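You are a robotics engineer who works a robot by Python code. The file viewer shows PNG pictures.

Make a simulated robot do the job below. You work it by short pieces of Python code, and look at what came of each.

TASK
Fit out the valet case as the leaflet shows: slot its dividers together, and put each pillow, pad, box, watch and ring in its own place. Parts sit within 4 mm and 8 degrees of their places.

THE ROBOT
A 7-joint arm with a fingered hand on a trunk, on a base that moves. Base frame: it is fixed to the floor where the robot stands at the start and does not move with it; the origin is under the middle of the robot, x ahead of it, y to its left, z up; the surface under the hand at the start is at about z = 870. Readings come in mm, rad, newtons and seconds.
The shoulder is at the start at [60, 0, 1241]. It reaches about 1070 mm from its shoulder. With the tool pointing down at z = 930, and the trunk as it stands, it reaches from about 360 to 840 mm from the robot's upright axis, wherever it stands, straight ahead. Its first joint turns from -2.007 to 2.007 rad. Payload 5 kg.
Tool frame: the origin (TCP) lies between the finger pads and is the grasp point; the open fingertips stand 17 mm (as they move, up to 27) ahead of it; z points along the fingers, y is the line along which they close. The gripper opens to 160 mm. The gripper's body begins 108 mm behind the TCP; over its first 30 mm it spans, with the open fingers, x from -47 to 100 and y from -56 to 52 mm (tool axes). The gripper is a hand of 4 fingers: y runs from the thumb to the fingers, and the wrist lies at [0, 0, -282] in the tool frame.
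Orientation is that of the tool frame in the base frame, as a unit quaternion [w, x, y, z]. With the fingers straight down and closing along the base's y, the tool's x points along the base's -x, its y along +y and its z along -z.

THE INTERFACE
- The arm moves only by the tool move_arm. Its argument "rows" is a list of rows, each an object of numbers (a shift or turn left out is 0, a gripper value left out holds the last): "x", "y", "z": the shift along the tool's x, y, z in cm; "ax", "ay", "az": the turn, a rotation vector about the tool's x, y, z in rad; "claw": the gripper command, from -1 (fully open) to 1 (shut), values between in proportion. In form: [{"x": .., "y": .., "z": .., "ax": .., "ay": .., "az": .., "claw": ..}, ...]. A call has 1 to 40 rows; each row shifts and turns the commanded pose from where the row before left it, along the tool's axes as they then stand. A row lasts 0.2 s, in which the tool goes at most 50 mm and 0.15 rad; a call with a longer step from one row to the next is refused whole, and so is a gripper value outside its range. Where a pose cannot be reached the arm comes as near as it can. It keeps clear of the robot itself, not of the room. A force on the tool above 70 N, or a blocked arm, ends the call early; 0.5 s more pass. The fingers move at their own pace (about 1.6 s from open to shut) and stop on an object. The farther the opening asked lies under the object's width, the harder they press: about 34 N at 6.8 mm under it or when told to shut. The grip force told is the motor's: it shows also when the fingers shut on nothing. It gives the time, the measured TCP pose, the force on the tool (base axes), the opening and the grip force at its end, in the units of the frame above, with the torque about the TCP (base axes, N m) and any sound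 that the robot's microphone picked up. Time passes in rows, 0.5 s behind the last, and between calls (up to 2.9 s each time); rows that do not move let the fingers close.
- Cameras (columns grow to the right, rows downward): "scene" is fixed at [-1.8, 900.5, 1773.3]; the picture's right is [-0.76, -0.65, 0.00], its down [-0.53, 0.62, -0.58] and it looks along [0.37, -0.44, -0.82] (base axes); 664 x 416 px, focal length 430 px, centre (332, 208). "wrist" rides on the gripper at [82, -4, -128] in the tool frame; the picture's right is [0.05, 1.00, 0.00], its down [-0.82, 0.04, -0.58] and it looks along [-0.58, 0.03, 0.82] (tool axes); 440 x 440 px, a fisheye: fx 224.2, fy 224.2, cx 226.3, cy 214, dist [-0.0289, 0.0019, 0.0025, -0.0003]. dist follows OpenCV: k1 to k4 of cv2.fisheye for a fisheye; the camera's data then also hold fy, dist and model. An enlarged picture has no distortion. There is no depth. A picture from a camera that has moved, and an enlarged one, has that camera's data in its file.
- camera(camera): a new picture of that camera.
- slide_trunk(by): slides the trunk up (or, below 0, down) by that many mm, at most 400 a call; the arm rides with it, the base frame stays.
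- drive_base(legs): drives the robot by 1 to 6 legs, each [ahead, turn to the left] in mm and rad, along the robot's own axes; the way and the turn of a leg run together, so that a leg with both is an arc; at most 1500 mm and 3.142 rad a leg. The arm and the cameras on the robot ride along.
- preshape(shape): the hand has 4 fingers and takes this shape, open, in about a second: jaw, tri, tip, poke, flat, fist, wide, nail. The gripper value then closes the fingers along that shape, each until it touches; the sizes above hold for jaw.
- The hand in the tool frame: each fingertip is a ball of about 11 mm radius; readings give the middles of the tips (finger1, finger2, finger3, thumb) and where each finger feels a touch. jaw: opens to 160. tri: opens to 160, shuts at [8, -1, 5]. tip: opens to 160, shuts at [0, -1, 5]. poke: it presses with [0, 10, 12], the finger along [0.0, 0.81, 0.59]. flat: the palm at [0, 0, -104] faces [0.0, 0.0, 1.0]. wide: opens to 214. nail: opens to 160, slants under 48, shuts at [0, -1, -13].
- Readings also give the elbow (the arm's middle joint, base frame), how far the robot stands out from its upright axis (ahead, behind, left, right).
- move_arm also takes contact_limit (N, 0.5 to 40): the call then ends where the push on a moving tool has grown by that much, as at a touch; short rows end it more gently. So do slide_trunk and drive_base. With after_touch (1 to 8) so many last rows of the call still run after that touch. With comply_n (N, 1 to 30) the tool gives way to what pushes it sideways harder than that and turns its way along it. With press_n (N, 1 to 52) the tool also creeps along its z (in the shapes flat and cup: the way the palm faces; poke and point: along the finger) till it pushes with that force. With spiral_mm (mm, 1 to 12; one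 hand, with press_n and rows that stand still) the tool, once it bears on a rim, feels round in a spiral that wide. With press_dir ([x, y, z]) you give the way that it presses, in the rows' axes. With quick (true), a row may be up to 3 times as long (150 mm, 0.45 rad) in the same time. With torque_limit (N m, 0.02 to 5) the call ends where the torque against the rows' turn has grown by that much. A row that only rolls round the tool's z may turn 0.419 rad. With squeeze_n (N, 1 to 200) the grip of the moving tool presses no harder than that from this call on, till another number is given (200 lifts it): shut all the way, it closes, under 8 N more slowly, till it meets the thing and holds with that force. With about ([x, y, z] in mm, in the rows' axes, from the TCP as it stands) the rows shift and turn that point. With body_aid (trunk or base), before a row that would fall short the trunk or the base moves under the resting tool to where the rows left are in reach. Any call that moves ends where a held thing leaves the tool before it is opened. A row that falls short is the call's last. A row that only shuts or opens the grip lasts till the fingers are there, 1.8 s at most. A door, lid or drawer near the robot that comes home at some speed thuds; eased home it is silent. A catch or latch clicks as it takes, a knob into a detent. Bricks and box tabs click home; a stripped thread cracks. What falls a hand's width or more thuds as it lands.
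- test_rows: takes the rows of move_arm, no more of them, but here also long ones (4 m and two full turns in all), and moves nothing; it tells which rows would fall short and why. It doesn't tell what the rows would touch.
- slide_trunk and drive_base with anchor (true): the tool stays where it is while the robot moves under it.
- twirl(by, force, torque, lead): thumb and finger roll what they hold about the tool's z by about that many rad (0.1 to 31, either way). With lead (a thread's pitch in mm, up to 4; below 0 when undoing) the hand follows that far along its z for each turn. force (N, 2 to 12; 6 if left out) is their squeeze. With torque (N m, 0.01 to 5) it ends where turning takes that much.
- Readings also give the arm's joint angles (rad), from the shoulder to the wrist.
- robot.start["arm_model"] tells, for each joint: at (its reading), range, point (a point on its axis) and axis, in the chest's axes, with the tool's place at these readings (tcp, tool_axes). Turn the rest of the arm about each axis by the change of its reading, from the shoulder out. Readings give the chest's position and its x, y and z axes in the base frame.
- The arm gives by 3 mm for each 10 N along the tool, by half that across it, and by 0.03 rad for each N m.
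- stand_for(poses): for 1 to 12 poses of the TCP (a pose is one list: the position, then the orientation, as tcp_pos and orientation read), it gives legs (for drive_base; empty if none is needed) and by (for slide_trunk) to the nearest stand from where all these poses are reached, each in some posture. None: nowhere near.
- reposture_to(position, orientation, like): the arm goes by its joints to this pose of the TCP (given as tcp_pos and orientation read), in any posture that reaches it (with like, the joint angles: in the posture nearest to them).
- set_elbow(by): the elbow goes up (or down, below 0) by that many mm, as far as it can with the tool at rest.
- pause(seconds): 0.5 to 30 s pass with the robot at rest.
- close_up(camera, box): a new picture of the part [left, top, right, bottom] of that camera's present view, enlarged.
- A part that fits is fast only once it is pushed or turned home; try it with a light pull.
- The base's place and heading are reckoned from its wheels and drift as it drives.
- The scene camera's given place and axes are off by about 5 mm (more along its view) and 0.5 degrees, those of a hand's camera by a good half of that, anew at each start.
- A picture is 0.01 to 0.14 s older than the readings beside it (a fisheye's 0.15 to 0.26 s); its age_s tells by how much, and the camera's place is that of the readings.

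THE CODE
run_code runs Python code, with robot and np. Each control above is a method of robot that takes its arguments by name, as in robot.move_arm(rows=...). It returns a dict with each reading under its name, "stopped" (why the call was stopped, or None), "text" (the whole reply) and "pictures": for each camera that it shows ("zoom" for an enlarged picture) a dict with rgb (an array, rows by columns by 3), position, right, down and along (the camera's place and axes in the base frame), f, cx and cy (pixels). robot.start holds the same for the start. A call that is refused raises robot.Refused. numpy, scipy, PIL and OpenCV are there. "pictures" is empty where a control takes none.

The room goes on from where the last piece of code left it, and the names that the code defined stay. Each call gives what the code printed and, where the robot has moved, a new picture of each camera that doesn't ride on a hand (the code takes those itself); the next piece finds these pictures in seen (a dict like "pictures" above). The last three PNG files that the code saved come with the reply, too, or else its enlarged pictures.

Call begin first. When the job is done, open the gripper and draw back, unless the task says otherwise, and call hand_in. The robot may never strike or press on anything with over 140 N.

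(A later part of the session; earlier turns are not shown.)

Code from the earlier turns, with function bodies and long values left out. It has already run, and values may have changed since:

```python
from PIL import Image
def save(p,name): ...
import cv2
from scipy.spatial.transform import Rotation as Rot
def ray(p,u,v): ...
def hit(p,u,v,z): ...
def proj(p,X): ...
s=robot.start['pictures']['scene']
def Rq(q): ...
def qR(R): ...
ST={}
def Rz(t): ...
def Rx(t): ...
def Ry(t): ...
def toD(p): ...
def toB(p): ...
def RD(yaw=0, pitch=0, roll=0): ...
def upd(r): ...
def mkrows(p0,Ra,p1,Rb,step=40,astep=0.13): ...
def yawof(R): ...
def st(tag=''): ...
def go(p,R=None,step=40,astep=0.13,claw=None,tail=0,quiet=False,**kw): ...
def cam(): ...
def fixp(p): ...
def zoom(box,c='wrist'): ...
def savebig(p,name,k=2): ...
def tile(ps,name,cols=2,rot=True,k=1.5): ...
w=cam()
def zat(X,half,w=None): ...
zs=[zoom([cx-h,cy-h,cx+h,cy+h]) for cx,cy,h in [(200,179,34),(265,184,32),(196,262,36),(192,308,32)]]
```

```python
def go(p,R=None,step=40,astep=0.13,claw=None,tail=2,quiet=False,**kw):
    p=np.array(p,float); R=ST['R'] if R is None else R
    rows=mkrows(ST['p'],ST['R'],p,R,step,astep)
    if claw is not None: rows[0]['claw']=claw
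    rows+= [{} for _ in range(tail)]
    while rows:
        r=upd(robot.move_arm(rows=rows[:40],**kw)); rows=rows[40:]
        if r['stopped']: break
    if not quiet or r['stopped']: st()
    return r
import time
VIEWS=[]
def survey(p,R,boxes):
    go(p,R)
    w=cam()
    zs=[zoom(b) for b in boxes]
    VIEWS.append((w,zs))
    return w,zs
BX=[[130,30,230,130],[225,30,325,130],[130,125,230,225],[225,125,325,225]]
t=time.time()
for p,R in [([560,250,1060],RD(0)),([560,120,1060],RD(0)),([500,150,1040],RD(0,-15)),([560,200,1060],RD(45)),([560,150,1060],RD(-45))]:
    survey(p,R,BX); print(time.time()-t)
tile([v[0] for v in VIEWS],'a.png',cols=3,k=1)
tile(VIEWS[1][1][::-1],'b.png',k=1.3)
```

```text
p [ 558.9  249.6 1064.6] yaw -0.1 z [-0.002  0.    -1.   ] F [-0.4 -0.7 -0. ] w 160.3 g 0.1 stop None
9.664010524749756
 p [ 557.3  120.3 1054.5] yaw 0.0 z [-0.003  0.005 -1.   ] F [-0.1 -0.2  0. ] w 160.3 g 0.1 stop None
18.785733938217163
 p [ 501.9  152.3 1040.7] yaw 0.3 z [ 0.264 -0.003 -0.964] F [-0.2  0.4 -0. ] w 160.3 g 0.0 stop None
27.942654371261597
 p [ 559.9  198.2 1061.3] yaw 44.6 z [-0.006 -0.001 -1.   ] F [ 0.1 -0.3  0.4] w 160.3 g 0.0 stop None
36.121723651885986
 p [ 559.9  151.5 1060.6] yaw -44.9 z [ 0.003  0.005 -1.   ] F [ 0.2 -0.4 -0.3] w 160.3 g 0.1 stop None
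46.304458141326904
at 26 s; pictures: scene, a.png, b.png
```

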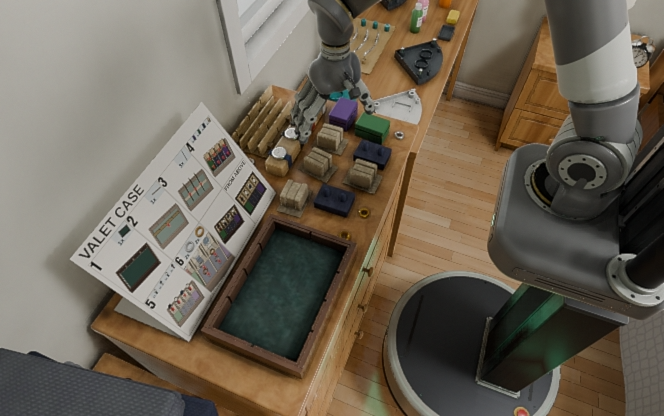

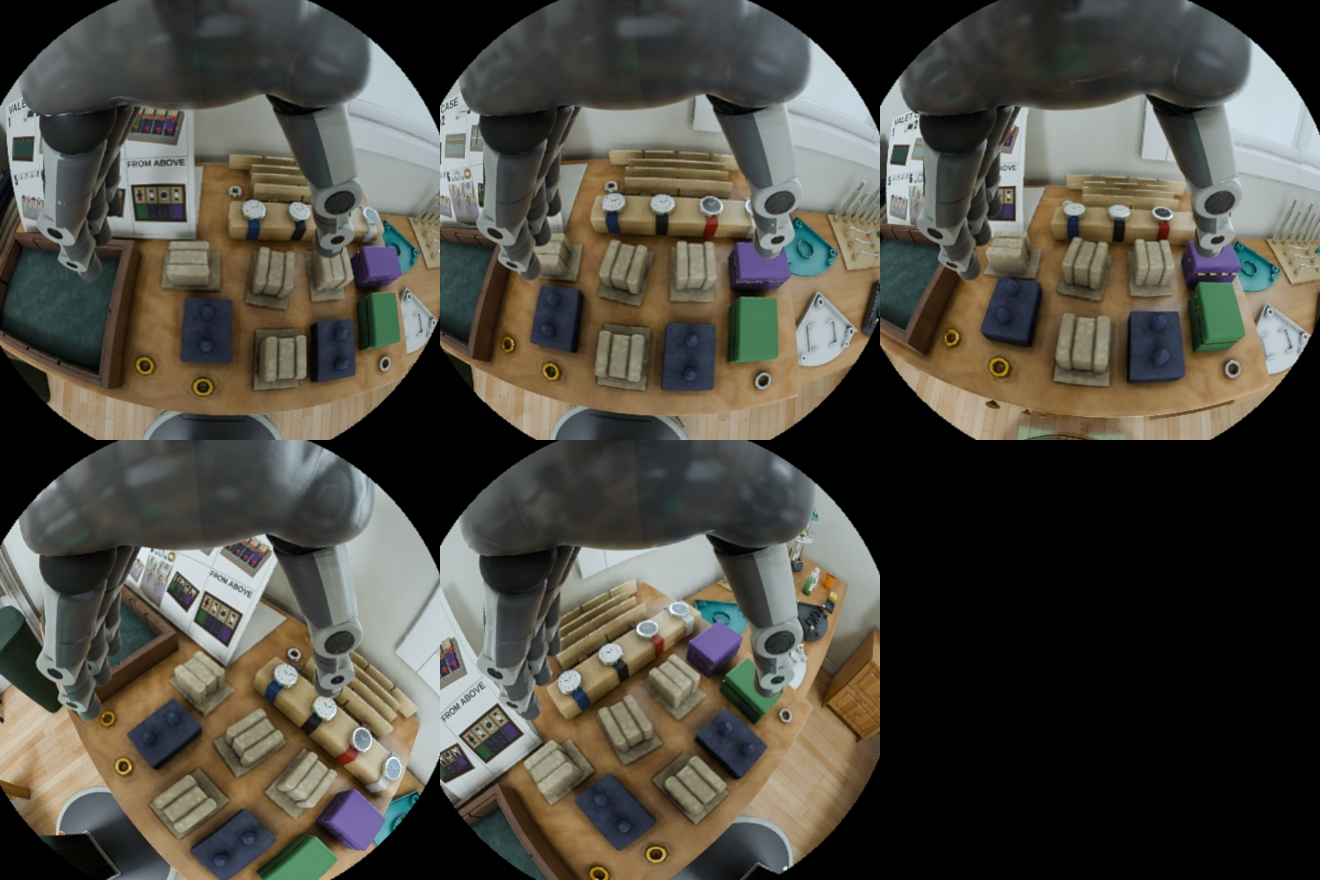

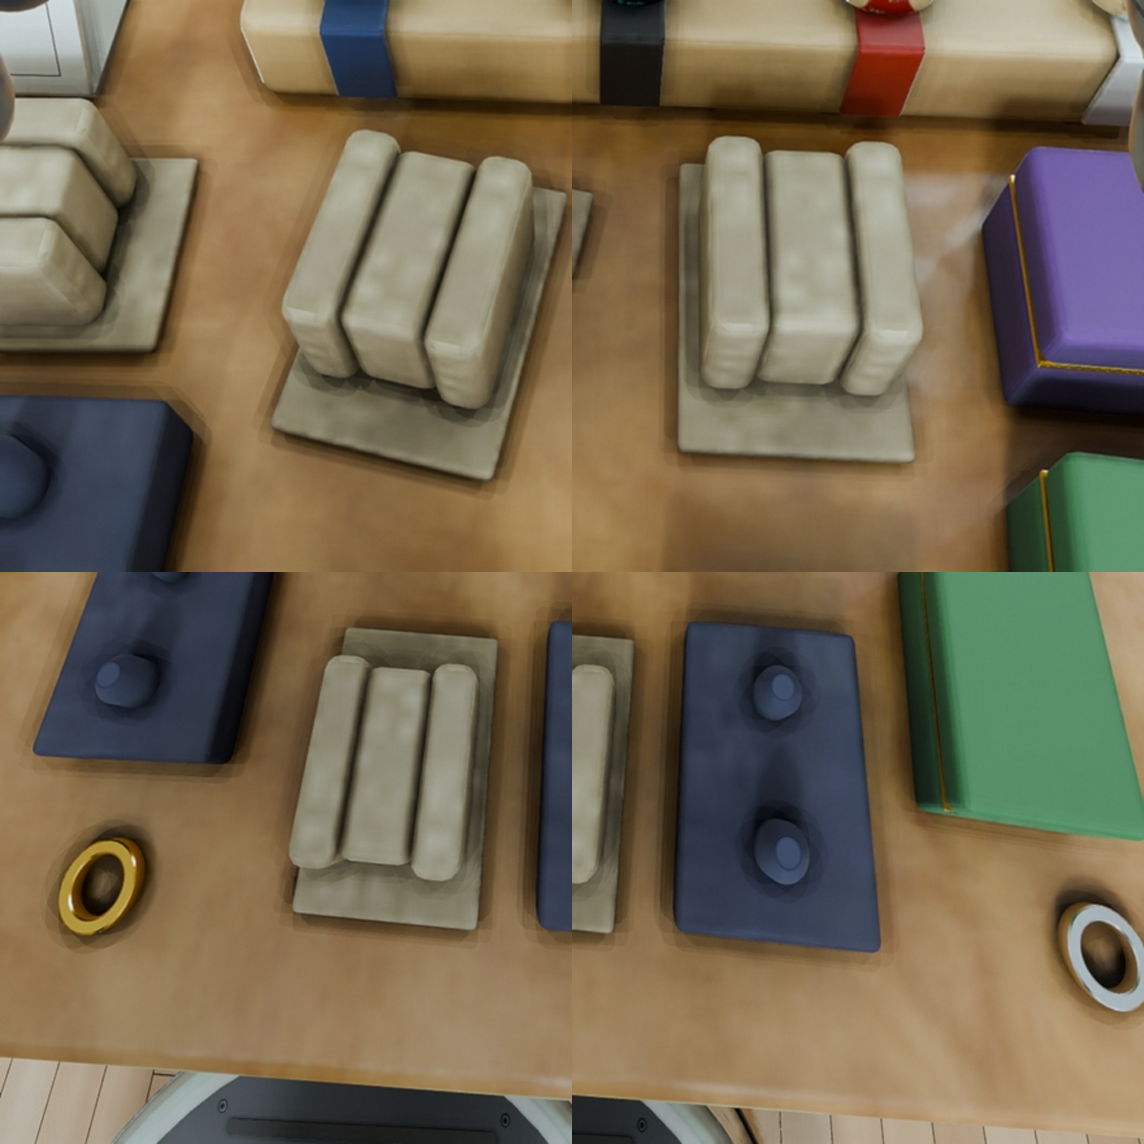

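```python
def zat(X,half,w):
    u,v=proj(w,X)[0]
    u=np.clip(u,half,440-half); v=np.clip(v,half,440-half)
    return zoom([u-half,v-half,u+half,v+half])
CAL=[]
LP=np.array([725,440,925.])
def lookpose(target,dist,yaw,pitch,roll=0,off=(0,-0.25)):
    R=RD(yaw,pitch,roll)
    cr=np.array([0.0516,0.9987,0]);cd=np.array([-0.8149,0.0424,-0.578]);ca=np.array([-0.5773,0.0296,0.816])
    d=ca+off[0]*cr+off[1]*cd; d/=np.linalg.norm(d)
    cpos=np.array(target)-dist*(R@d)
    return cpos-R@np.array([82,-4,-128.]),R
plist=[(330,0,-15,0,(0,-.2)),(330,0,-25,0,(0,-.35)),(340,40,-10,0,(0,-.2)),(340,-40,-10,0,(0,-.2)),(330,-80,0,0,(0,-.3)),(400,-10,0,15,(0.1,-.1)),(400,10,-5,-15,(-0.1,-.1)),(280,0,-5,0,(0,-0.1))]
for d,y,pi,ro,off in plist:
    p,R=lookpose(LP,d,y,pi,ro,off); print(p.round(0))
```

```text
[ 630.  437. 1079.]
[ 637.  439. 1093.]
[ 660.  382. 1095.]
[ 656.  494. 1095.]
[ 720.  463. 1110.]
[ 617.  472. 1147.]
[ 596.  393. 1133.]
[ 659.  437. 1035.]
at 26 s; pictures: none, as the robot has not moved
```

```python
S=fixp(s)
def hitp(p,u,v,ax,val):
    d=ray(p,u,v);o=np.array(p['position'],float)
    return o+d*(val-o[ax])/d[ax]
b1=hit(S,275,194,870);b2=hit(S,190,341,870);print(b1,b2)
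print(hitp(S,202,102,1,b1[1]),hitp(S,70,258,1,b2[1]))
def tri(obs):
    A=np.zeros((3,3));b=np.zeros(3)
    for p,u,v in obs:
        d=ray(p,u,v);M=np.eye(3)-np.outer(d,d);A+=M;b+=M@np.array(p['position'])
    X=np.linalg.solve(A,b)
    return X,[np.round(proj(p,X)[0]-[u,v],1) for p,u,v in obs]
```

```text
[674.823 286.457 870.   ] [663.224 702.729 870.   ]
[ 823.855  286.457 1131.46 ] [ 828.738  702.729 1116.889]
at 26 s; pictures: none, as the robot has not moved
```

```python
LP=np.array([725,430,960.])
poses=[([600,430,1080],RD(0,-15)),([520,430,1060],RD(0,-35)),([620,350,1100],RD(40,-10)),([620,520,1100],RD(-40,-10)),([640,480,1130],RD(-70,0,15)),([600,470,1160],RD(-10,0,15)),([590,380,1130],RD(10,-5,-15)),([660,430,1050],RD(0,0)),([640,380,1130],RD(65,0,-15))]
go([560,250,1100],RD(0))
for p,R in poses:
    go(p,R,tail=3)
    w=cam()
    zs=[zat([705,340,930],42,w),zat([705,470,930],42,w),zat([765,420,1025],42,w)]
    CAL.append((w,zs))
tile([z for w,zs in CAL for z in zs],'a.png',cols=6,k=0.5)
```

```text
p [ 562.3  249.9 1099.1] yaw 0.1 z [ 0.003 -0.005 -1.   ] F [0.  0.5 0.3] w 160.3 g 0.0 stop None
 p [ 599.3  432.8 1080.3] yaw 0.0 z [ 0.254  0.007 -0.967] F [-0.   0.1 -0.2] w 160.3 g 0.1 stop None
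 p [ 519.7  425.8 1061.9] yaw 0.1 z [ 0.57  -0.002 -0.822] F [-0.1 -0.2 -0. ] w 160.3 g 0.0 stop None
 p [ 618.8  350.3 1097.9] yaw 40.1 z [ 0.142  0.111 -0.984] F [ 0.1 -0.3  0.2] w 160.3 g 0.0 stop None
 p [ 619.9  522.1 1100.1] yaw -40.2 z [ 0.129 -0.113 -0.985] F [0.1 0.  0.2] w 160.3 g 0.1 stop None
 p [ 640.1  478.2 1132.1] yaw -70.0 z [-0.246 -0.09  -0.965] F [-0.1  0.2  0.3] w 160.3 g 0.1 stop None
 p [ 599.1  471.  1157.8] yaw -9.8 z [-0.042 -0.253 -0.967] F [ 0.1 -0.   0.6] w 160.3 g 0.1 stop None
 p [ 591.5  379.9 1130. ] yaw 9.8 z [ 0.037  0.272 -0.962] F [ 0.2  0.2 -0.3] w 160.3 g 0.0 stop None
 p [ 659.   427.6 1050.9] yaw -0.1 z [ 0.004 -0.001 -1.   ] F [0.6 0.1 0. ] w 160.3 g 0.1 stop None
 p [ 640.5  379.3 1130.6] yaw 65.3 z [-0.238  0.108 -0.965] F [-0.3  0.1 -0. ] w 160.3 g 0.2 stop None
at 48 s; pictures: scene, a.png
```

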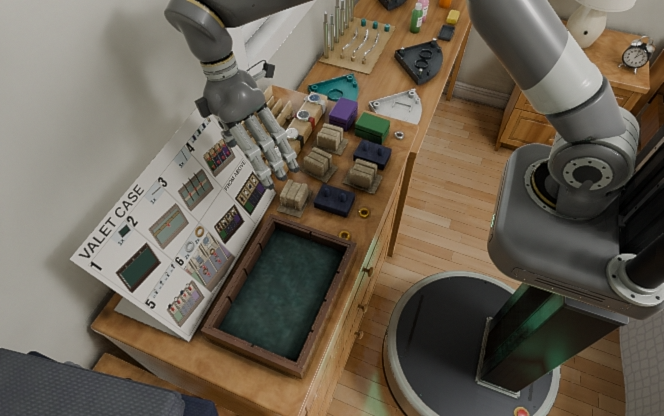

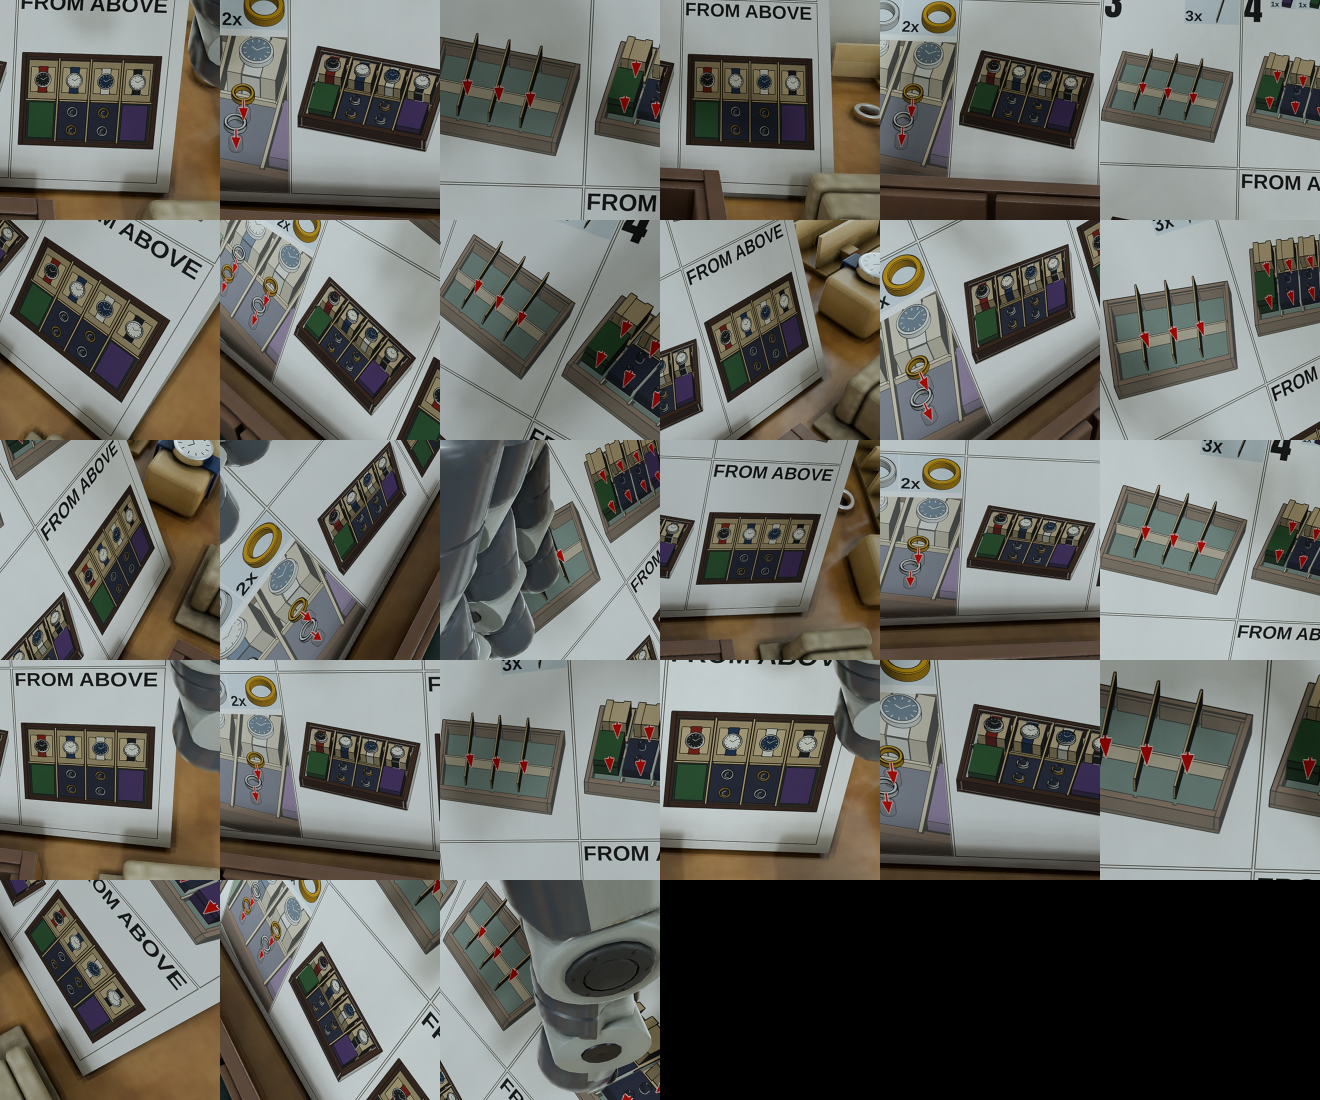

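```python
from scipy.optimize import least_squares
O=np.array([670,280,870.]);e1=np.array([0,1,0.]);e2=np.array([156,0,255.]);e2/=np.linalg.norm(e2)
res=0.25
gu,gv=np.meshgrid(np.arange(0,300,res),np.arange(0,280,res))
G=O+gu[...,None]*e1+gv[...,None]*e2
sift=cv2.SIFT_create(contrastThreshold=0.02)
FE=[]
for vi,(w,zs) in enumerate(CAL):
    K=[];D=[];U=[];I=[]
    for zi,z in enumerate(zs):
        uv=proj(z,G.reshape(-1,3)).reshape(G.shape[0],G.shape[1],2).astype(np.float32)
        g=cv2.cvtColor(np.asarray(z['rgb']).astype(np.uint8),cv2.COLOR_RGB2GRAY)
        im=cv2.remap(g,uv[...,0],uv[...,1],cv2.INTER_CUBIC)
        m=((uv>8)&(uv<432)).all(-1).astype(np.uint8)*255
        k,d=sift.detectAndCompute(im,m)
        pts=np.array([q.pt for q in k])*res
        K.append(pts);D.append(d);U.append(proj(z,O+pts[:,:1]*e1+pts[:,1:]*e2));I+= [zi]*len(k)
    FE.append((np.vstack(K),np.vstack(D),np.vstack(U),np.array(I)))
bf=cv2.BFMatcher()
M=[]
for i in range(len(FE)):
    for j in range(i+1,len(FE)):
        ms=[a for a,b in bf.knnMatch(FE[i][1],FE[j][1],k=2) if a.distance<0.7*b.distance]
        ii=np.array([m.queryIdx for m in ms]);jj=np.array([m.trainIdx for m in ms])
        ok=np.linalg.norm(FE[i][0][ii]-FE[j][0][jj],axis=1)<25
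        ii,jj=ii[ok],jj[ok]
        if len(ii)<12: continue
        H,mask=cv2.findHomography(FE[i][0][ii],FE[j][0][jj],cv2.RANSAC,0.3)
        ok=mask[:,0]>0
        if ok.sum()<10: continue
        sel=np.random.permutation(np.where(ok)[0])[:80]
        M.append((i,j,ii[sel],jj[sel]))
print([(i,j,len(a)) for i,j,a,b in M])
def camM(p): 
    Mx=np.array([p['right'],p['down'],p['along']],float).T
    u,_,vt=np.linalg.svd(Mx); return u@vt
def ncoord(vi,idx):
    zs=CAL[vi][1];U=FE[vi][2][idx];I=FE[vi][3][idx]
    f=np.array([z['f'] for z in zs])[I];cx=np.array([z['cx'] for z in zs])[I];cy=np.array([z['cy'] for z in zs])[I]
    return np.c_[(U[:,0]-cx)/f,(U[:,1]-cy)/f,np.ones(len(idx))]
MM=[(i,j,ncoord(i,a),ncoord(j,b)) for i,j,a,b in M]
CM=[camM(c[0]) for c in CAL];CP=[np.array(c[0]['position']) for c in CAL]
n0=np.cross(e1,e2)
def resid(x,free,sp=0.3,sr=0.001):
    dR=Rot.from_rotvec(x[3:6]).as_matrix();n=n0+x[6]*e1+x[7]*e2;n/=np.linalg.norm(n);d0=n@(O+100*e1+100*e2)+x[8]
    Rs=[];Ps=[]
    for k in range(len(CAL)):
        R=CM[k]@dR;P=CP[k]+CM[k]@x[:3]
        if free:
            y=x[9+6*k:15+6*k];R=Rot.from_rotvec(y[3:]).as_matrix()@R;P=P+y[:3]
        Rs.append(R);Ps.append(P)
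    out=[]
    for i,j,a,b in MM:
        da=a@Rs[i].T;db=b@Rs[j].T
        Xa=Ps[i]+da*((d0-n@Ps[i])/(da@n))[:,None];Xb=Ps[j]+db*((d0-n@Ps[j])/(db@n))[:,None]
        out.append(((Xa-Xb)@np.c_[e1,e2]).ravel())
    out=np.concatenate(out)
    if free: out=np.r_[out/0.3,(x[9:].reshape(-1,6)/np.array([sp]*3+[sr]*3)).ravel()]
    return out
print('before',np.sqrt(np.mean(resid(np.zeros(9),False)**2)))
f1=least_squares(resid,np.zeros(9),args=(False,),x_scale='jac');print(f1.x[:3],np.degrees(f1.x[3:6]),f1.x[6:],np.sqrt(np.mean(f1.fun**2)))
f2=least_squares(resid,np.r_[f1.x,np.zeros(6*len(CAL))],args=(True,),x_scale='jac');print(f2.x[:3],np.degrees(f2.x[3:6]),f2.x[6:9],0.3*np.sqrt(np.mean(f2.fun**2)))
y=f2.x[9:].reshape(-1,6);print(np.c_[y[:,:3],np.degrees(y[:,3:])])
cov=np.linalg.inv(f2.jac.T@f2.jac);sd=np.sqrt(np.diag(cov));print(sd[:3],np.degrees(sd[3:6]))
```

```text
[(0, 1, 80), (0, 2, 80), (0, 3, 80), (0, 4, 80), (0, 5, 80), (0, 6, 80), (0, 7, 80), (0, 8, 80), (1, 2, 80), (1, 3, 80), (1, 4, 80), (1, 5, 80), (1, 6, 80), (1, 7, 80), (1, 8, 80), (2, 3, 80), (2, 4, 80), (2, 5, 80), (2, 6, 80), (2, 7, 80), (2, 8, 80), (3, 4, 80), (3, 5, 80), (3, 6, 80), (3, 7, 80), (3, 8, 80), (4, 5, 80), (4, 6, 80), (4, 7, 80), (4, 8, 80), (5, 6, 80), (5, 7, 80), (5, 8, 80), (6, 7, 80), (6, 8, 80), (7, 8, 80)]
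before 6.021268578991649
[ 0.536 -4.298 -3.465] [-0.587 -0.599  0.478] [ 0.002  0.023 -8.799] 1.1024788668060703
[-3.046 -3.64  -4.047] [-0.353  0.073  0.281] [ 0.01   0.025 -7.018] 0.10182443491282774
[[-0.766  0.387 -0.471 -0.044  0.078  0.062]
 [ 0.176 -0.278  0.167  0.02   0.068 -0.074]
 [ 1.003 -1.328  0.386  0.117 -0.03  -0.031]
 [ 0.047 -0.115 -0.161 -0.038 -0.098  0.018]
 [ 0.178 -1.198 -0.056  0.072 -0.048  0.047]
 [ 0.102  0.258  0.15   0.094  0.02  -0.005]
 [-0.253  0.631 -0.61  -0.312 -0.098  0.055]
 [-0.934  1.363  0.451  0.05   0.055 -0.009]
 [ 0.448  0.28   0.144  0.05   0.045 -0.122]]
[0.298 0.374 0.741] [0.033 0.059 0.055]
at 48 s; pictures: none, as the robot has not moved
```

```python
go([600,430,1080],RD(0,0),tail=4)
def feat(z):
    uv=proj(z,G.reshape(-1,3)).reshape(G.shape[0],G.shape[1],2).astype(np.float32)
    g=cv2.cvtColor(np.asarray(z['rgb']).astype(np.uint8),cv2.COLOR_RGB2GRAY)
    return g
w=cam();u,v=proj(w,[705,400,930])[0];box=[u-37,v-37,u+37,v+37]
ref=None
for i,(dy,dz) in enumerate([(0,0),(0,0),(0.5,0),(0.5,0),(0.5,0),(0.5,0),(2,0),(-2,0),(-0.5,0),(-0.5,0),(-0.5,0),(-0.5,0),(0,0)]):
    r=upd(robot.move_arm(rows=[dict(y=dy/10),{},{}]))
    z=zoom(box);g=cv2.cvtColor(np.asarray(z['rgb']).astype(np.uint8),cv2.COLOR_RGB2GRAY).astype(np.float32)
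    if ref is None: ref=g;z0=z
    sh,_=cv2.phaseCorrelate(ref,g,cv2.createHanningWindow((440,440),cv2.CV_32F))
    dist=np.linalg.norm(np.array([705,400,930])-z['position'])
    pr=proj(z,[705,400,930])[0]-proj(z0,[705,400,930])[0]
    print(dy,ST['p'].round(1),np.degrees(Rot.from_matrix(camM(z)@camM(z0).T).as_rotvec()).round(2),'seen mm',(np.array(sh)*dist/z['f']).round(2),'pred',(pr*dist/z['f']).round(2),r['chest position'])
```

```text
p [ 600.4  433.  1078.2] yaw -0.3 z [-0.003 -0.004 -1.   ] F [ 0.3 -0.1 -0.2] w 160.3 g 0.0 stop None
0 [ 600.3  433.1 1078.2] [0. 0. 0.] seen mm [ 0. -0.] pred [0. 0.] [-71.8, 220.3, 1241.3]
0 [ 600.3  433.  1078.2] [ 0. -0.  0.] seen mm [ 0.07 -0.07] pred [-0.  0.] [-71.8, 220.3, 1241.3]
0.5 [ 600.3  433.  1078.2] [ 0. -0.  0.] seen mm [ 0.03 -0.04] pred [-0.  0.] [-71.8, 220.3, 1241.3]
0.5 [ 600.3  433.  1078.2] [ 0. -0.  0.] seen mm [ 0.06 -0.04] pred [-0.  0.] [-71.8, 220.3, 1241.3]
0.5 [ 600.   434.5 1078.7] [-0.14 -0.12  0.08] seen mm [-0.92 -0.38] pred [-0.2  -1.73] [-71.9, 220.3, 1241.2]
0.5 [ 600.1  434.4 1078.7] [-0.13 -0.11  0.07] seen mm [-0.72  0.47] pred [-0.24 -1.84] [-71.8, 220.3, 1241.3]
2 [ 600.9  437.5 1078.1] [-0.12 -0.    0.06] seen mm [-3.8  -0.37] pred [-2.54 -2.55] [-71.9, 220.2, 1241.3]
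-2 [ 600.   434.6 1077.3] [-0.12 -0.04  0.16] seen mm [-0.94 -0.25] pred [ 0.01 -1.76] [-71.8, 220.3, 1241.3]
-0.5 [ 599.9  434.6 1077.3] [-0.14 -0.03  0.16] seen mm [-0.79 -0.05] pred [-0.03 -1.65] [-71.8, 220.3, 1241.3]
-0.5 [ 601.   434.4 1078.2] [-0.04 -0.    0.08] seen mm [0.51 0.48] pred [ 0.32 -0.65] [-71.8, 220.4, 1241.2]
-0.5 [ 601.   434.4 1078.3] [-0.05  0.    0.08] seen mm [0.43 0.46] pred [ 0.45 -0.61] [-71.8, 220.3, 1241.3]
-0.5 [ 601.2  432.9 1079.3] [-0.1  -0.04  0.09] seen mm [1.27 0.3 ] pred [ 0.86 -1.33] [-71.7, 220.3, 1241.3]
0 [ 601.1  432.9 1079.4] [-0.1  -0.04  0.09] seen mm [ 1.4  -0.09] pred [ 0.93 -1.25] [-71.8, 220.3, 1241.3]
at 60 s; pictures: scene, 141_zoom.png, 143_zoom.png, 145_zoom.png
```

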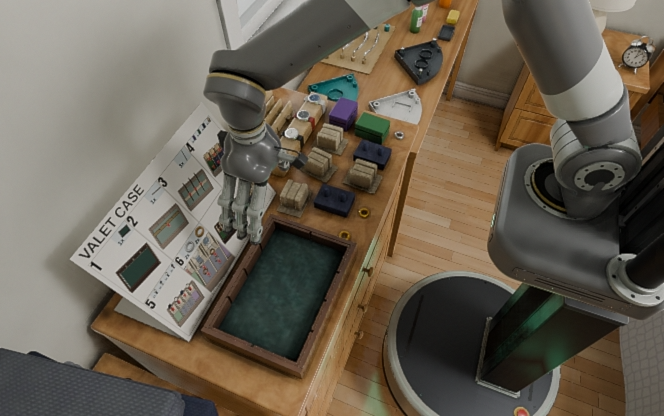

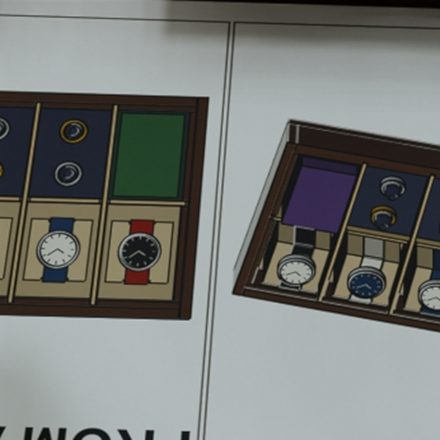

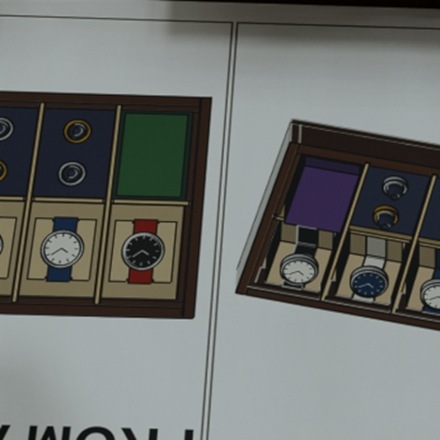

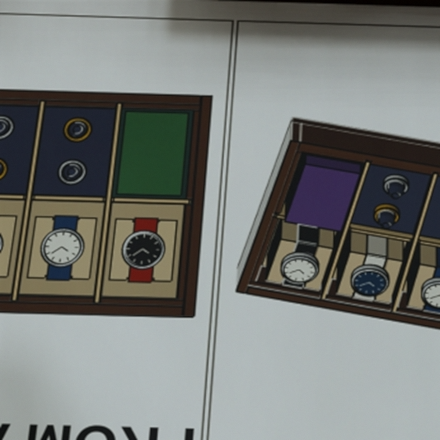

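```python
CASEV=[]
def zpts(pts,w,margin=6,minhalf=37):
    uv=proj(w,pts);c=(uv.max(0)+uv.min(0))/2;h=max(minhalf,(uv.max(0)-uv.min(0)).max()/2+margin)
    c=np.clip(c,h,440-h)
    return zoom([c[0]-h,c[1]-h,c[0]+h,c[1]+h])
def caseview(p,R):
    go(p,R,tail=3);w=cam()
    zs=[zat([522,525,880],60,w)]
    CASEV.append((w,zs))
for p,R in [([560,525,1030],RD(0)),([540,570,1030],RD(60)),([545,480,1000],RD(-45)),([522,480,1030],RD(-90)),([490,490,1060],RD(-135)),([480,525,1030],RD(-180)),([490,560,1030],RD(-215))]:
    caseview(p,R); print(ST['r']['joint angles'])
tile([v[0] for v in CASEV],'a.png',cols=4,k=.8)
tile([v[1][0] for v in CASEV],'b.png',cols=4,k=.8)
```

```text
p [ 558.6  523.6 1028.9] yaw -0.2 z [ 0.004  0.001 -1.   ] F [-0.1  0.1 -0.1] w 160.3 g 0.1 stop None
[-0.342, 0.613, 0.218, 1.681, -0.435, 1.007, -1.187]
 p [ 541.9  571.5 1030.8] yaw 60.3 z [ 0.004  0.001 -1.   ] F [ 0.6  0.2 -0. ] w 160.3 g 0.0 stop None
[-0.281, 0.667, 0.424, 1.632, -0.616, 1.068, -2.063]
 p [544.7 480.1 998.2] yaw -45.1 z [-0.004  0.005 -1.   ] F [-0.1 -0.1 -0.2] w 160.3 g 0.1 stop None
[-0.417, 0.588, 0.035, 1.803, -0.248, 0.876, -0.536]
 p [ 522.   480.  1030.9] yaw -90.0 z [-0.004 -0.005 -1.   ] F [-0.1 -0.1 -0.2] w 160.3 g 0.1 stop None
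[-0.592, 0.499, -0.152, 1.861, -0.145, 0.925, 0.164]
 p [ 489.2  488.6 1060.4] yaw -134.9 z [ 0.002  0.    -1.   ] F [-0.4 -0.   0.6] w 160.3 g 0.1 stop None
[-0.82, 0.421, -0.361, 1.925, -0.058, 0.965, 0.899]
 p [ 479.8  526.8 1028.8] yaw 179.7 z [-0.002  0.    -1.   ] F [-0.2 -0.1  0. ] w 160.3 g 0.1 stop None
[-1.004, 0.525, -0.51, 1.906, 0.105, 0.929, 1.653]
 p [ 490.8  558.9 1029.4] yaw 145.1 z [-0.004 -0.    -1.   ] F [-0.1  0.2  0. ] w 160.3 g 0.1 stop None
[-1.126, 0.623, -0.648, 1.808, 0.204, 1.023, 2.18]
at 76 s; pictures: scene, a.png, b.png
```

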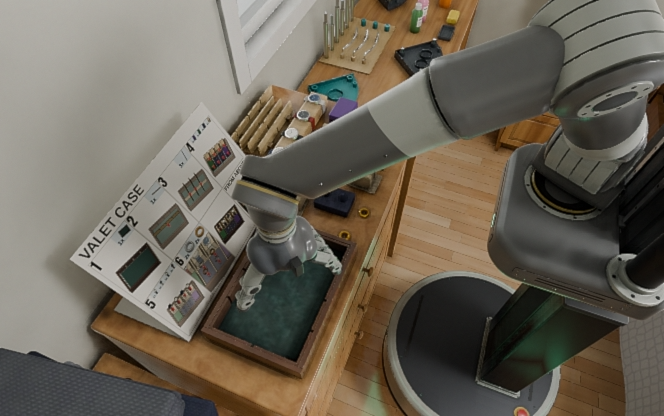

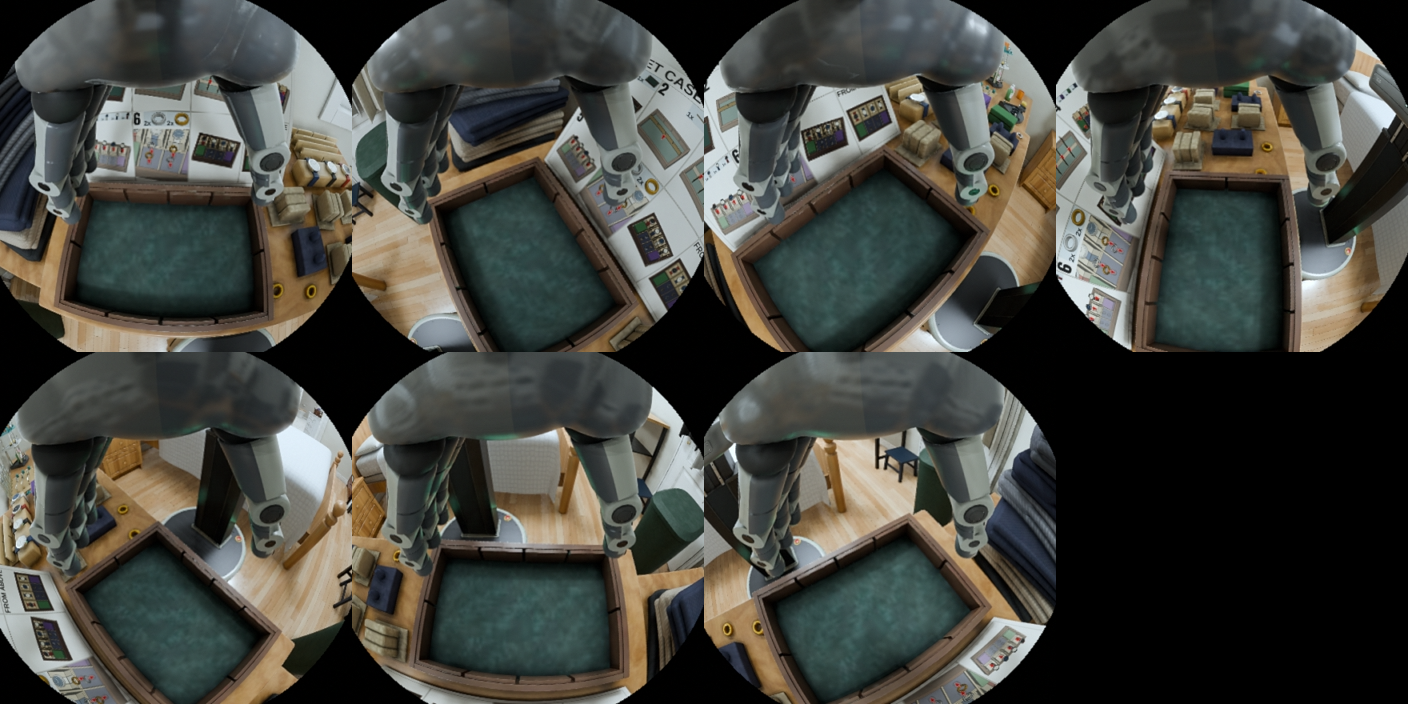

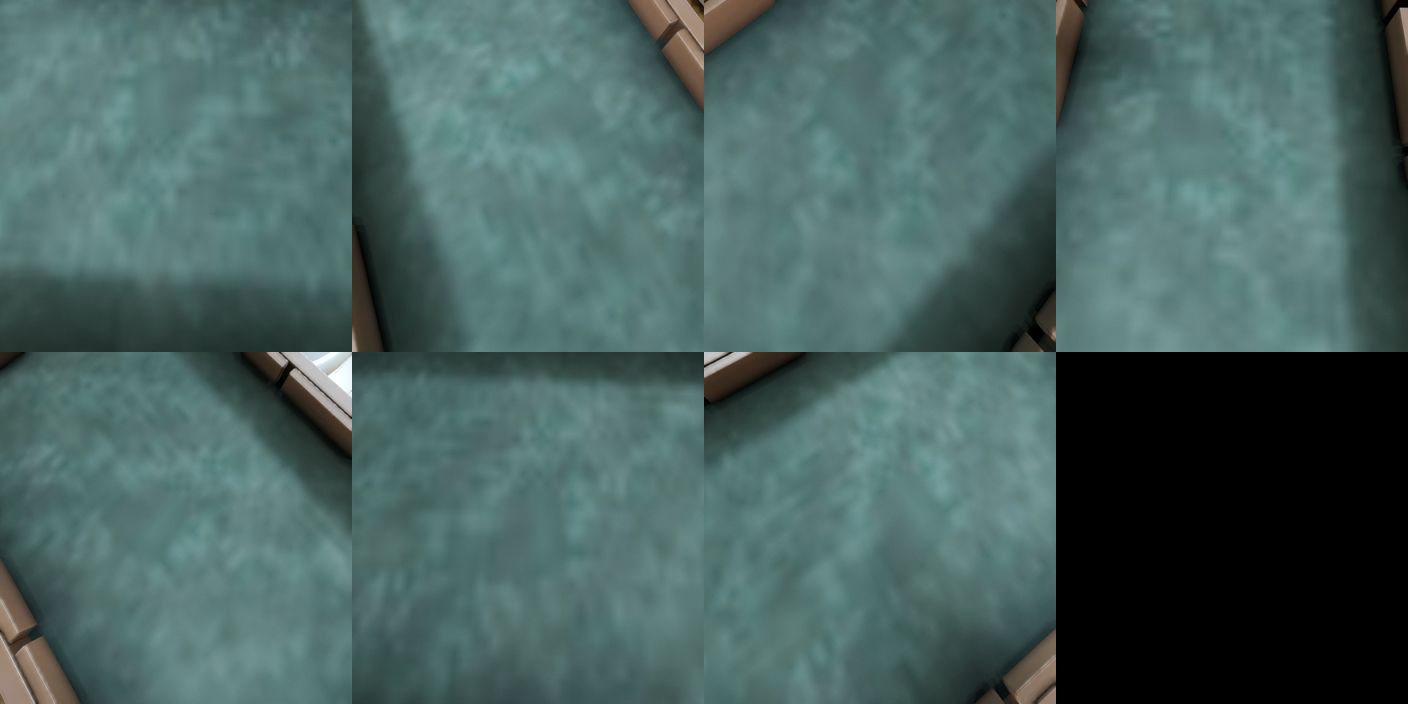

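```python
MOUNT=f2.x[:6].copy()
def cor(p,m=None):
    m=MOUNT if m is None else m
    if p.get('cor'): return p
    q=dict(p);M_=camM(p);R=M_@Rot.from_rotvec(m[3:6]).as_matrix()
    q['position']=np.array(p['position'])+M_@m[:3];q['right'],q['down'],q['along']=R.T;q['cor']=True
    return q
def warp(p,G):
    uv=proj(p,G.reshape(-1,3)).reshape(G.shape[0],G.shape[1],2).astype(np.float32)
    im=cv2.remap(np.asarray(p['rgb']).astype(np.uint8),uv[...,0],uv[...,1],cv2.INTER_CUBIC)
    H,W=p['rgb'].shape[:2]
    m=(uv[...,0]>1)&(uv[...,0]<W-2)&(uv[...,1]>1)&(uv[...,1]<H-2)
    m&=((G-p['position'])@np.array(p['along']))>0
    return im,m
ga,gb=np.meshgrid(np.arange(470,580,0.4),np.arange(460,590,0.4));GF=np.dstack([ga,gb,np.full_like(ga,877.)])
ors=[]
for w,zs in CASEV:
    im,m=warp(cor(zs[0]),GF);g=im[...,1].astype(np.float32)
    m&=(im[...,1].astype(int)-im[...,0]>8)
    mf=m.astype(np.float32)
    bl=lambda s:cv2.GaussianBlur(g*mf,(0,0),s)/np.maximum(cv2.GaussianBlur(mf,(0,0),s),1e-3)
    hp=(bl(1.2)/np.maximum(bl(9),1)-1)*mf
    ors.append((hp,cv2.erode(m.astype(np.uint8),np.ones((9,9),np.uint8))))
tile([np.dstack([np.clip(o[0]*1500+128,0,255)]*3) for o in ors],'a.png',cols=4,k=1,rot=False)
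MF=[]
def nc(p,X):
    uv=proj(cor(p),X);return np.c_[(uv[:,0]-p['cx'])/p['f'],(uv[:,1]-p['cy'])/p['f'],np.ones(len(uv))]
for i in range(len(ors)):
    for j in range(i+1,len(ors)):
        A=[];B=[]
        for y in range(45,ga.shape[0]-45,20):
            for x in range(45,ga.shape[1]-45,20):
                if not ors[i][1][y-28:y+28,x-28:x+28].all() or not ors[j][1][y-40:y+40,x-40:x+40].all(): continue
                c=cv2.matchTemplate(ors[j][0][y-42:y+43,x-42:x+43],ors[i][0][y-28:y+29,x-28:x+29],cv2.TM_CCOEFF_NORMED)
                _,mx,_,(px,py)=cv2.minMaxLoc(c)
                if mx<0.6 or not(0<px<28 and 0<py<28): continue
                sx=0.5*(c[py,px-1]-c[py,px+1])/(c[py,px-1]-2*mx+c[py,px+1]);sy=0.5*(c[py-1,px]-c[py+1,px])/(c[py-1,px]-2*mx+c[py+1,px])
                A.append(GF[y,x]);B.append(GF[y,x]+0.4*np.array([px+sx-14,py+sy-14,0]))
        if len(A)>8:
            A=np.array(A);B=np.array(B);MF.append((i,j,nc(CASEV[i][1][0],A),nc(CASEV[j][1][0],B)));print(i,j,len(A),np.median(B-A,0)[:2].round(2),(B-A).std(0)[:2].round(2))
```

```text
0 1 120 [ 0.69 -0.16] [0.09 0.12]
0 2 114 [ 0.53 -1.74] [0.1  0.08]
0 3 120 [0.98 0.  ] [0.12 0.13]
0 4 120 [ 0.97 -1.26] [0.13 0.18]
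0 5 120 [ 0.52 -1.26] [0.12 0.16]
0 6 120 [ 0.41 -1.46] [0.14 0.17]
1 2 114 [-0.19 -1.59] [0.13 0.12]
1 3 120 [0.3  0.18] [0.18 0.2 ]
1 4 120 [ 0.28 -1.12] [0.09 0.11]
1 5 120 [-0.17 -1.13] [0.09 0.09]
1 6 120 [-0.27 -1.31] [0.14 0.11]
2 3 117 [0.43 1.79] [0.09 0.11]
2 4 117 [0.46 0.41] [0.11 0.15]
2 5 117 [0.   0.41] [0.11 0.13]
2 6 117 [-0.1   0.24] [0.1  0.14]
3 4 120 [ 0.03 -1.33] [0.18 0.24]
3 5 120 [-0.44 -1.37] [0.17 0.22]
3 6 120 [-0.52 -1.53] [0.16 0.22]
4 5 120 [-0.46 -0.02] [0.04 0.05]
4 6 120 [-0.56 -0.19] [0.1  0.08]
5 6 120 [-0.09 -0.16] [0.11 0.09]
at 76 s; pictures: a.png
```

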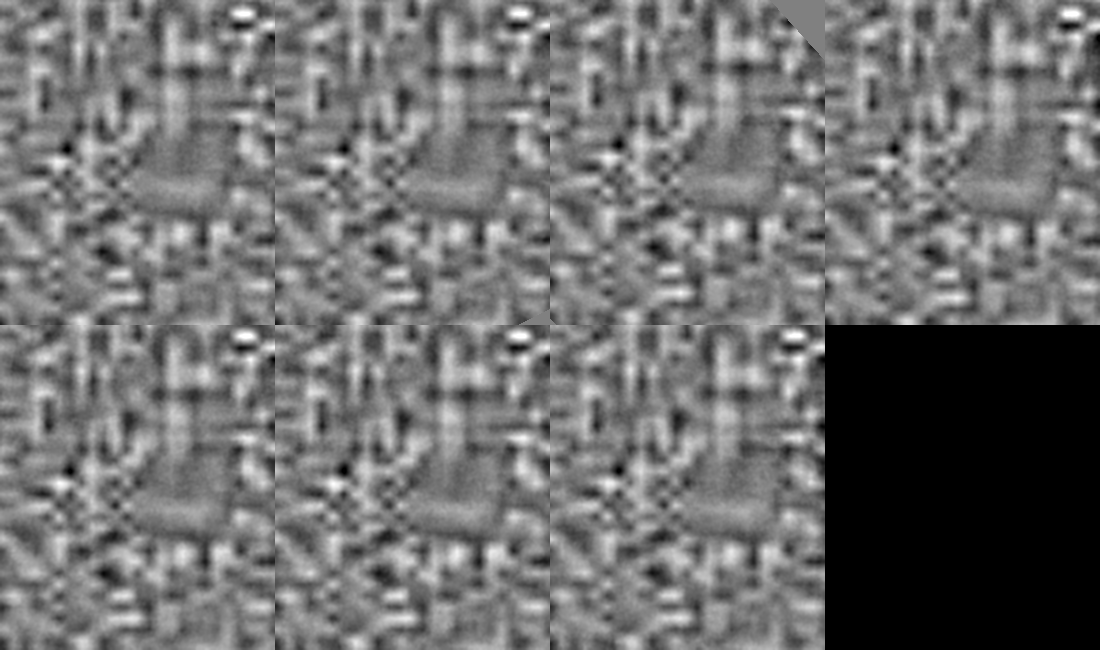

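```python
ALLV=[c[0] for c in CAL]+[c[0] for c in CASEV];NA=len(CAL)
CMa=[camM(p) for p in ALLV];CPa=[np.array(p['position']) for p in ALLV]
def resid2(x,sp=0.5,sr=0.0017):
    dR=Rot.from_rotvec(x[3:6]).as_matrix();n=n0+x[6]*e1+x[7]*e2;n/=np.linalg.norm(n);d0=n@(O+100*e1+100*e2)+x[8]
    Rs=[];Ps=[]
    for k in range(len(ALLV)):
        y=x[10+6*k:16+6*k];Q=Rot.from_rotvec(y[3:]).as_matrix()
        tp=ALLV[k]['tp']
        Rs.append(Q@CMa[k]@dR);Ps.append(tp+y[:3]+Q@(CPa[k]+CMa[k]@x[:3]-tp))
    out=[]
    for i,j,a,b in MM:
        da=a@Rs[i].T;db=b@Rs[j].T
        Xa=Ps[i]+da*((d0-n@Ps[i])/(da@n))[:,None];Xb=Ps[j]+db*((d0-n@Ps[j])/(db@n))[:,None]
        out.append(((Xa-Xb)@np.c_[e1,e2]).ravel()/0.3)
    for i,j,a,b in MF:
        i+=NA;j+=NA;da=a@Rs[i].T;db=b@Rs[j].T
        Xa=Ps[i]+da*((x[9]-Ps[i][2])/da[:,2])[:,None];Xb=Ps[j]+db*((x[9]-Ps[j][2])/db[:,2])[:,None]
        out.append((Xa-Xb)[:,:2].ravel()/0.4)
    return np.r_[np.concatenate(out),(x[10:].reshape(-1,6)/np.array([sp]*3+[sr]*3)).ravel(),x[:3]/3,x[3:6]/0.006]
f3=least_squares(resid2,np.r_[f2.x[:9],877,np.zeros(6*len(ALLV))],x_scale='jac')
print(f3.x[:3],np.degrees(f3.x[3:6]),f3.x[6:10])
y=f3.x[10:].reshape(-1,6);print(np.c_[y[:,:3],np.degrees(y[:,3:])].round(2))
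cov=np.linalg.inv(f3.jac.T@f3.jac);sd=np.sqrt(np.diag(cov));print(sd[:3],np.degrees(sd[3:6]),sd[9])
MOUNT=f3.x[:6].copy()
def ortho(ps,z,ar,br,res=0.4,grid=10,lab=2):
    # picture as seen from the robot: up = +a, left = +b
    if isinstance(ps,dict): ps=[ps]
    A=np.arange(ar[1],ar[0],-res);B=np.arange(br[1],br[0],-res)
    gb,ga=np.meshgrid(B,A);Gd=np.dstack([ga,gb,np.full_like(ga,z,dtype=float)])
    out=np.zeros(ga.shape+(3,),np.uint8)
    for p in ps:
        im,m=warp(cor(p),Gd);out[m]=im[m]
    if grid:
        for a in np.arange(np.ceil(ar[0]/grid)*grid,ar[1],grid):
            y=int(round((ar[1]-a)/res));cv2.line(out,(0,y),(8,y),(255,255,0),1)
            if round(a/grid)%lab==0: cv2.putText(out,'%d'%a,(10,y+4),0,0.4,(255,255,0),1)
        for b in np.arange(np.ceil(br[0]/grid)*grid,br[1],grid):
            x=int(round((br[1]-b)/res));cv2.line(out,(x,0),(x,8),(255,255,0),1)
            if round(b/grid)%lab==0: cv2.putText(out,'%d'%b,(x-12,20),0,0.4,(255,255,0),1)
    return out
tile([ortho(CASEV[k][0],912,(390,660),(350,710),res=0.55) for k in (0,5,3,1)],'a.png',rot=False,k=1)
```

```text
[-3.018 -3.382 -2.647] [-0.35   0.059  0.25 ] [  0.01    0.025  -7.664 882.597]
[[-1.15  0.47 -0.65 -0.05  0.02  0.05]
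 [ 0.61 -0.41  0.26  0.03  0.12 -0.07]
 [ 1.09 -1.09  0.62  0.14 -0.   -0.01]
 [ 0.17 -0.4  -0.02 -0.05 -0.12  0.02]
 [ 0.48 -0.98 -0.2   0.08 -0.05  0.06]
 [ 0.09  0.35 -0.16  0.1   0.03 -0.01]
 [-0.35  0.31 -0.89 -0.32 -0.15  0.04]
 [-1.54  1.52  0.8   0.03  0.03 -0.03]
 [ 0.6   0.22  0.23  0.03  0.08 -0.12]
 [ 0.62 -0.42 -0.55 -0.03 -0.08  0.09]
 [-0.43 -0.56  0.17 -0.06  0.03  0.13]
 [ 0.32  1.08  0.32  0.13 -0.01 -0.04]
 [-0.23 -0.86 -1.26 -0.06  0.02 -0.09]
 [-0.21  0.44  0.16 -0.   -0.    0.  ]
 [ 0.03  0.13  0.66  0.03 -0.    0.01]
 [-0.1   0.19  0.5   0.03 -0.02 -0.08]]
[0.317 0.569 0.913] [0.045 0.079 0.075] 2.2925364710525318
at 76 s; pictures: a.png
```

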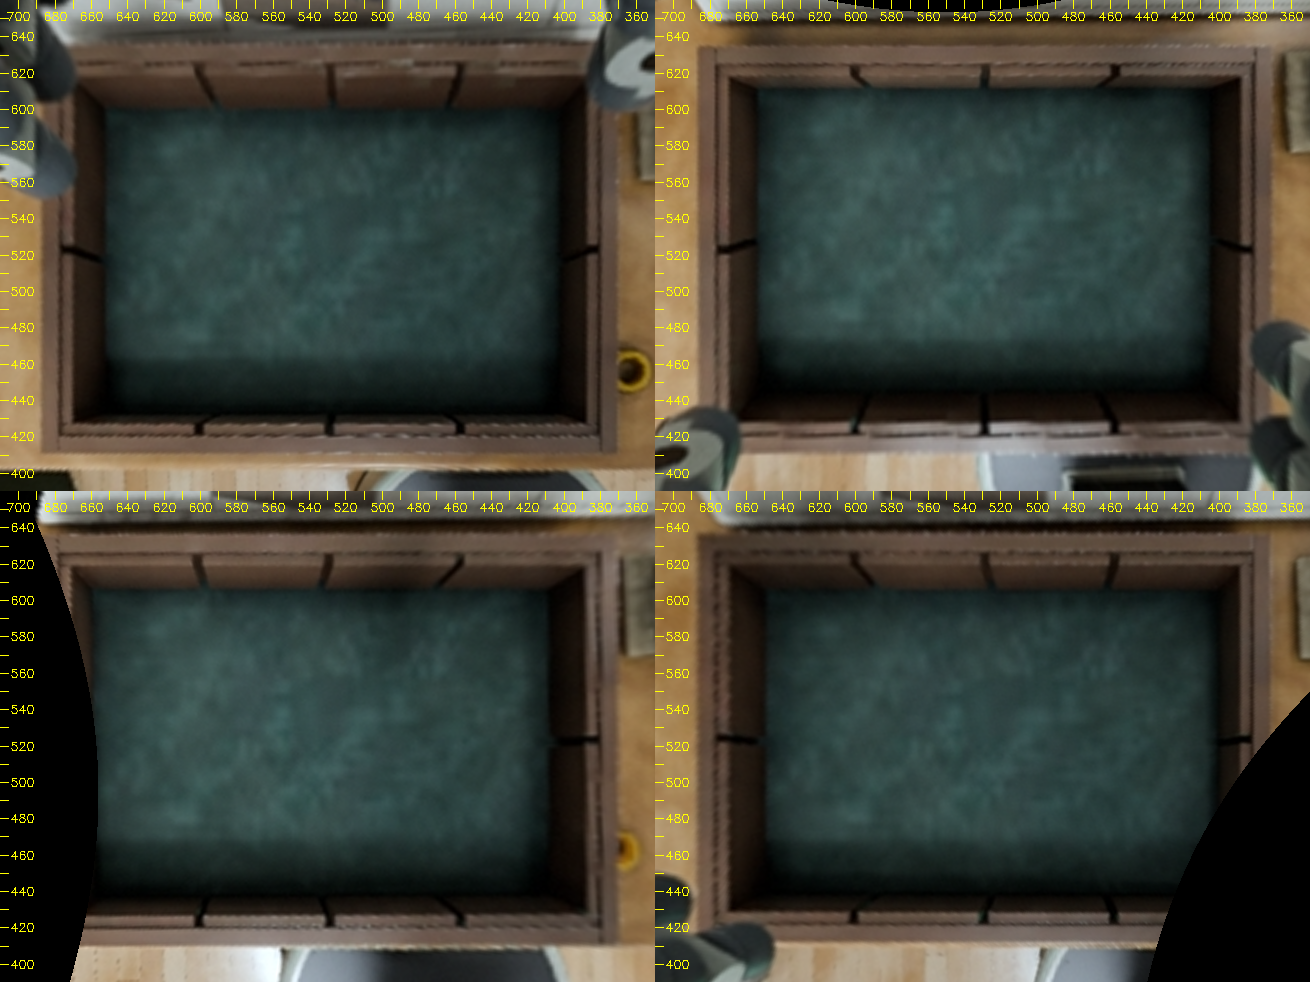

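```python
SL={}
def slotviews(tag,p,R,pts):
    go(p,R,tail=3);w=cam()
    SL[tag]=(w,[zat(X,30,cor(w)) for X in pts])
sp_=[[523,385,905],[523,671,905],[424,457,905],[424,528,905],[424,599,905],[622,457,905],[622,528,905],[622,599,905]]
slotviews('m180',[480,528,990],RD(-180),sp_)
go([522,500,1000],RD(-90))
slotviews('0',[560,528,990],RD(0),sp_)
tile(SL['m180'][1],'a.png',cols=4,k=0.9)
tile(SL['0'][1],'b.png',cols=4,k=0.9)
```

```text
p [479.2 528.9 991.7] yaw -179.9 z [ 0.002  0.002 -1.   ] F [ 0.2 -0.2  0. ] w 160.3 g 0.0 stop None
 p [522.6 501.2 999.8] yaw -90.1 z [ 0.004  0.001 -1.   ] F [ 0.1  0.2 -0.2] w 160.3 g 0.2 stop None
 p [560.9 527.6 988.5] yaw 0.0 z [-0.    -0.002 -1.   ] F [0.3 0.5 0.1] w 160.3 g 0.1 stop None
at 84 s; pictures: scene, a.png, b.png
```

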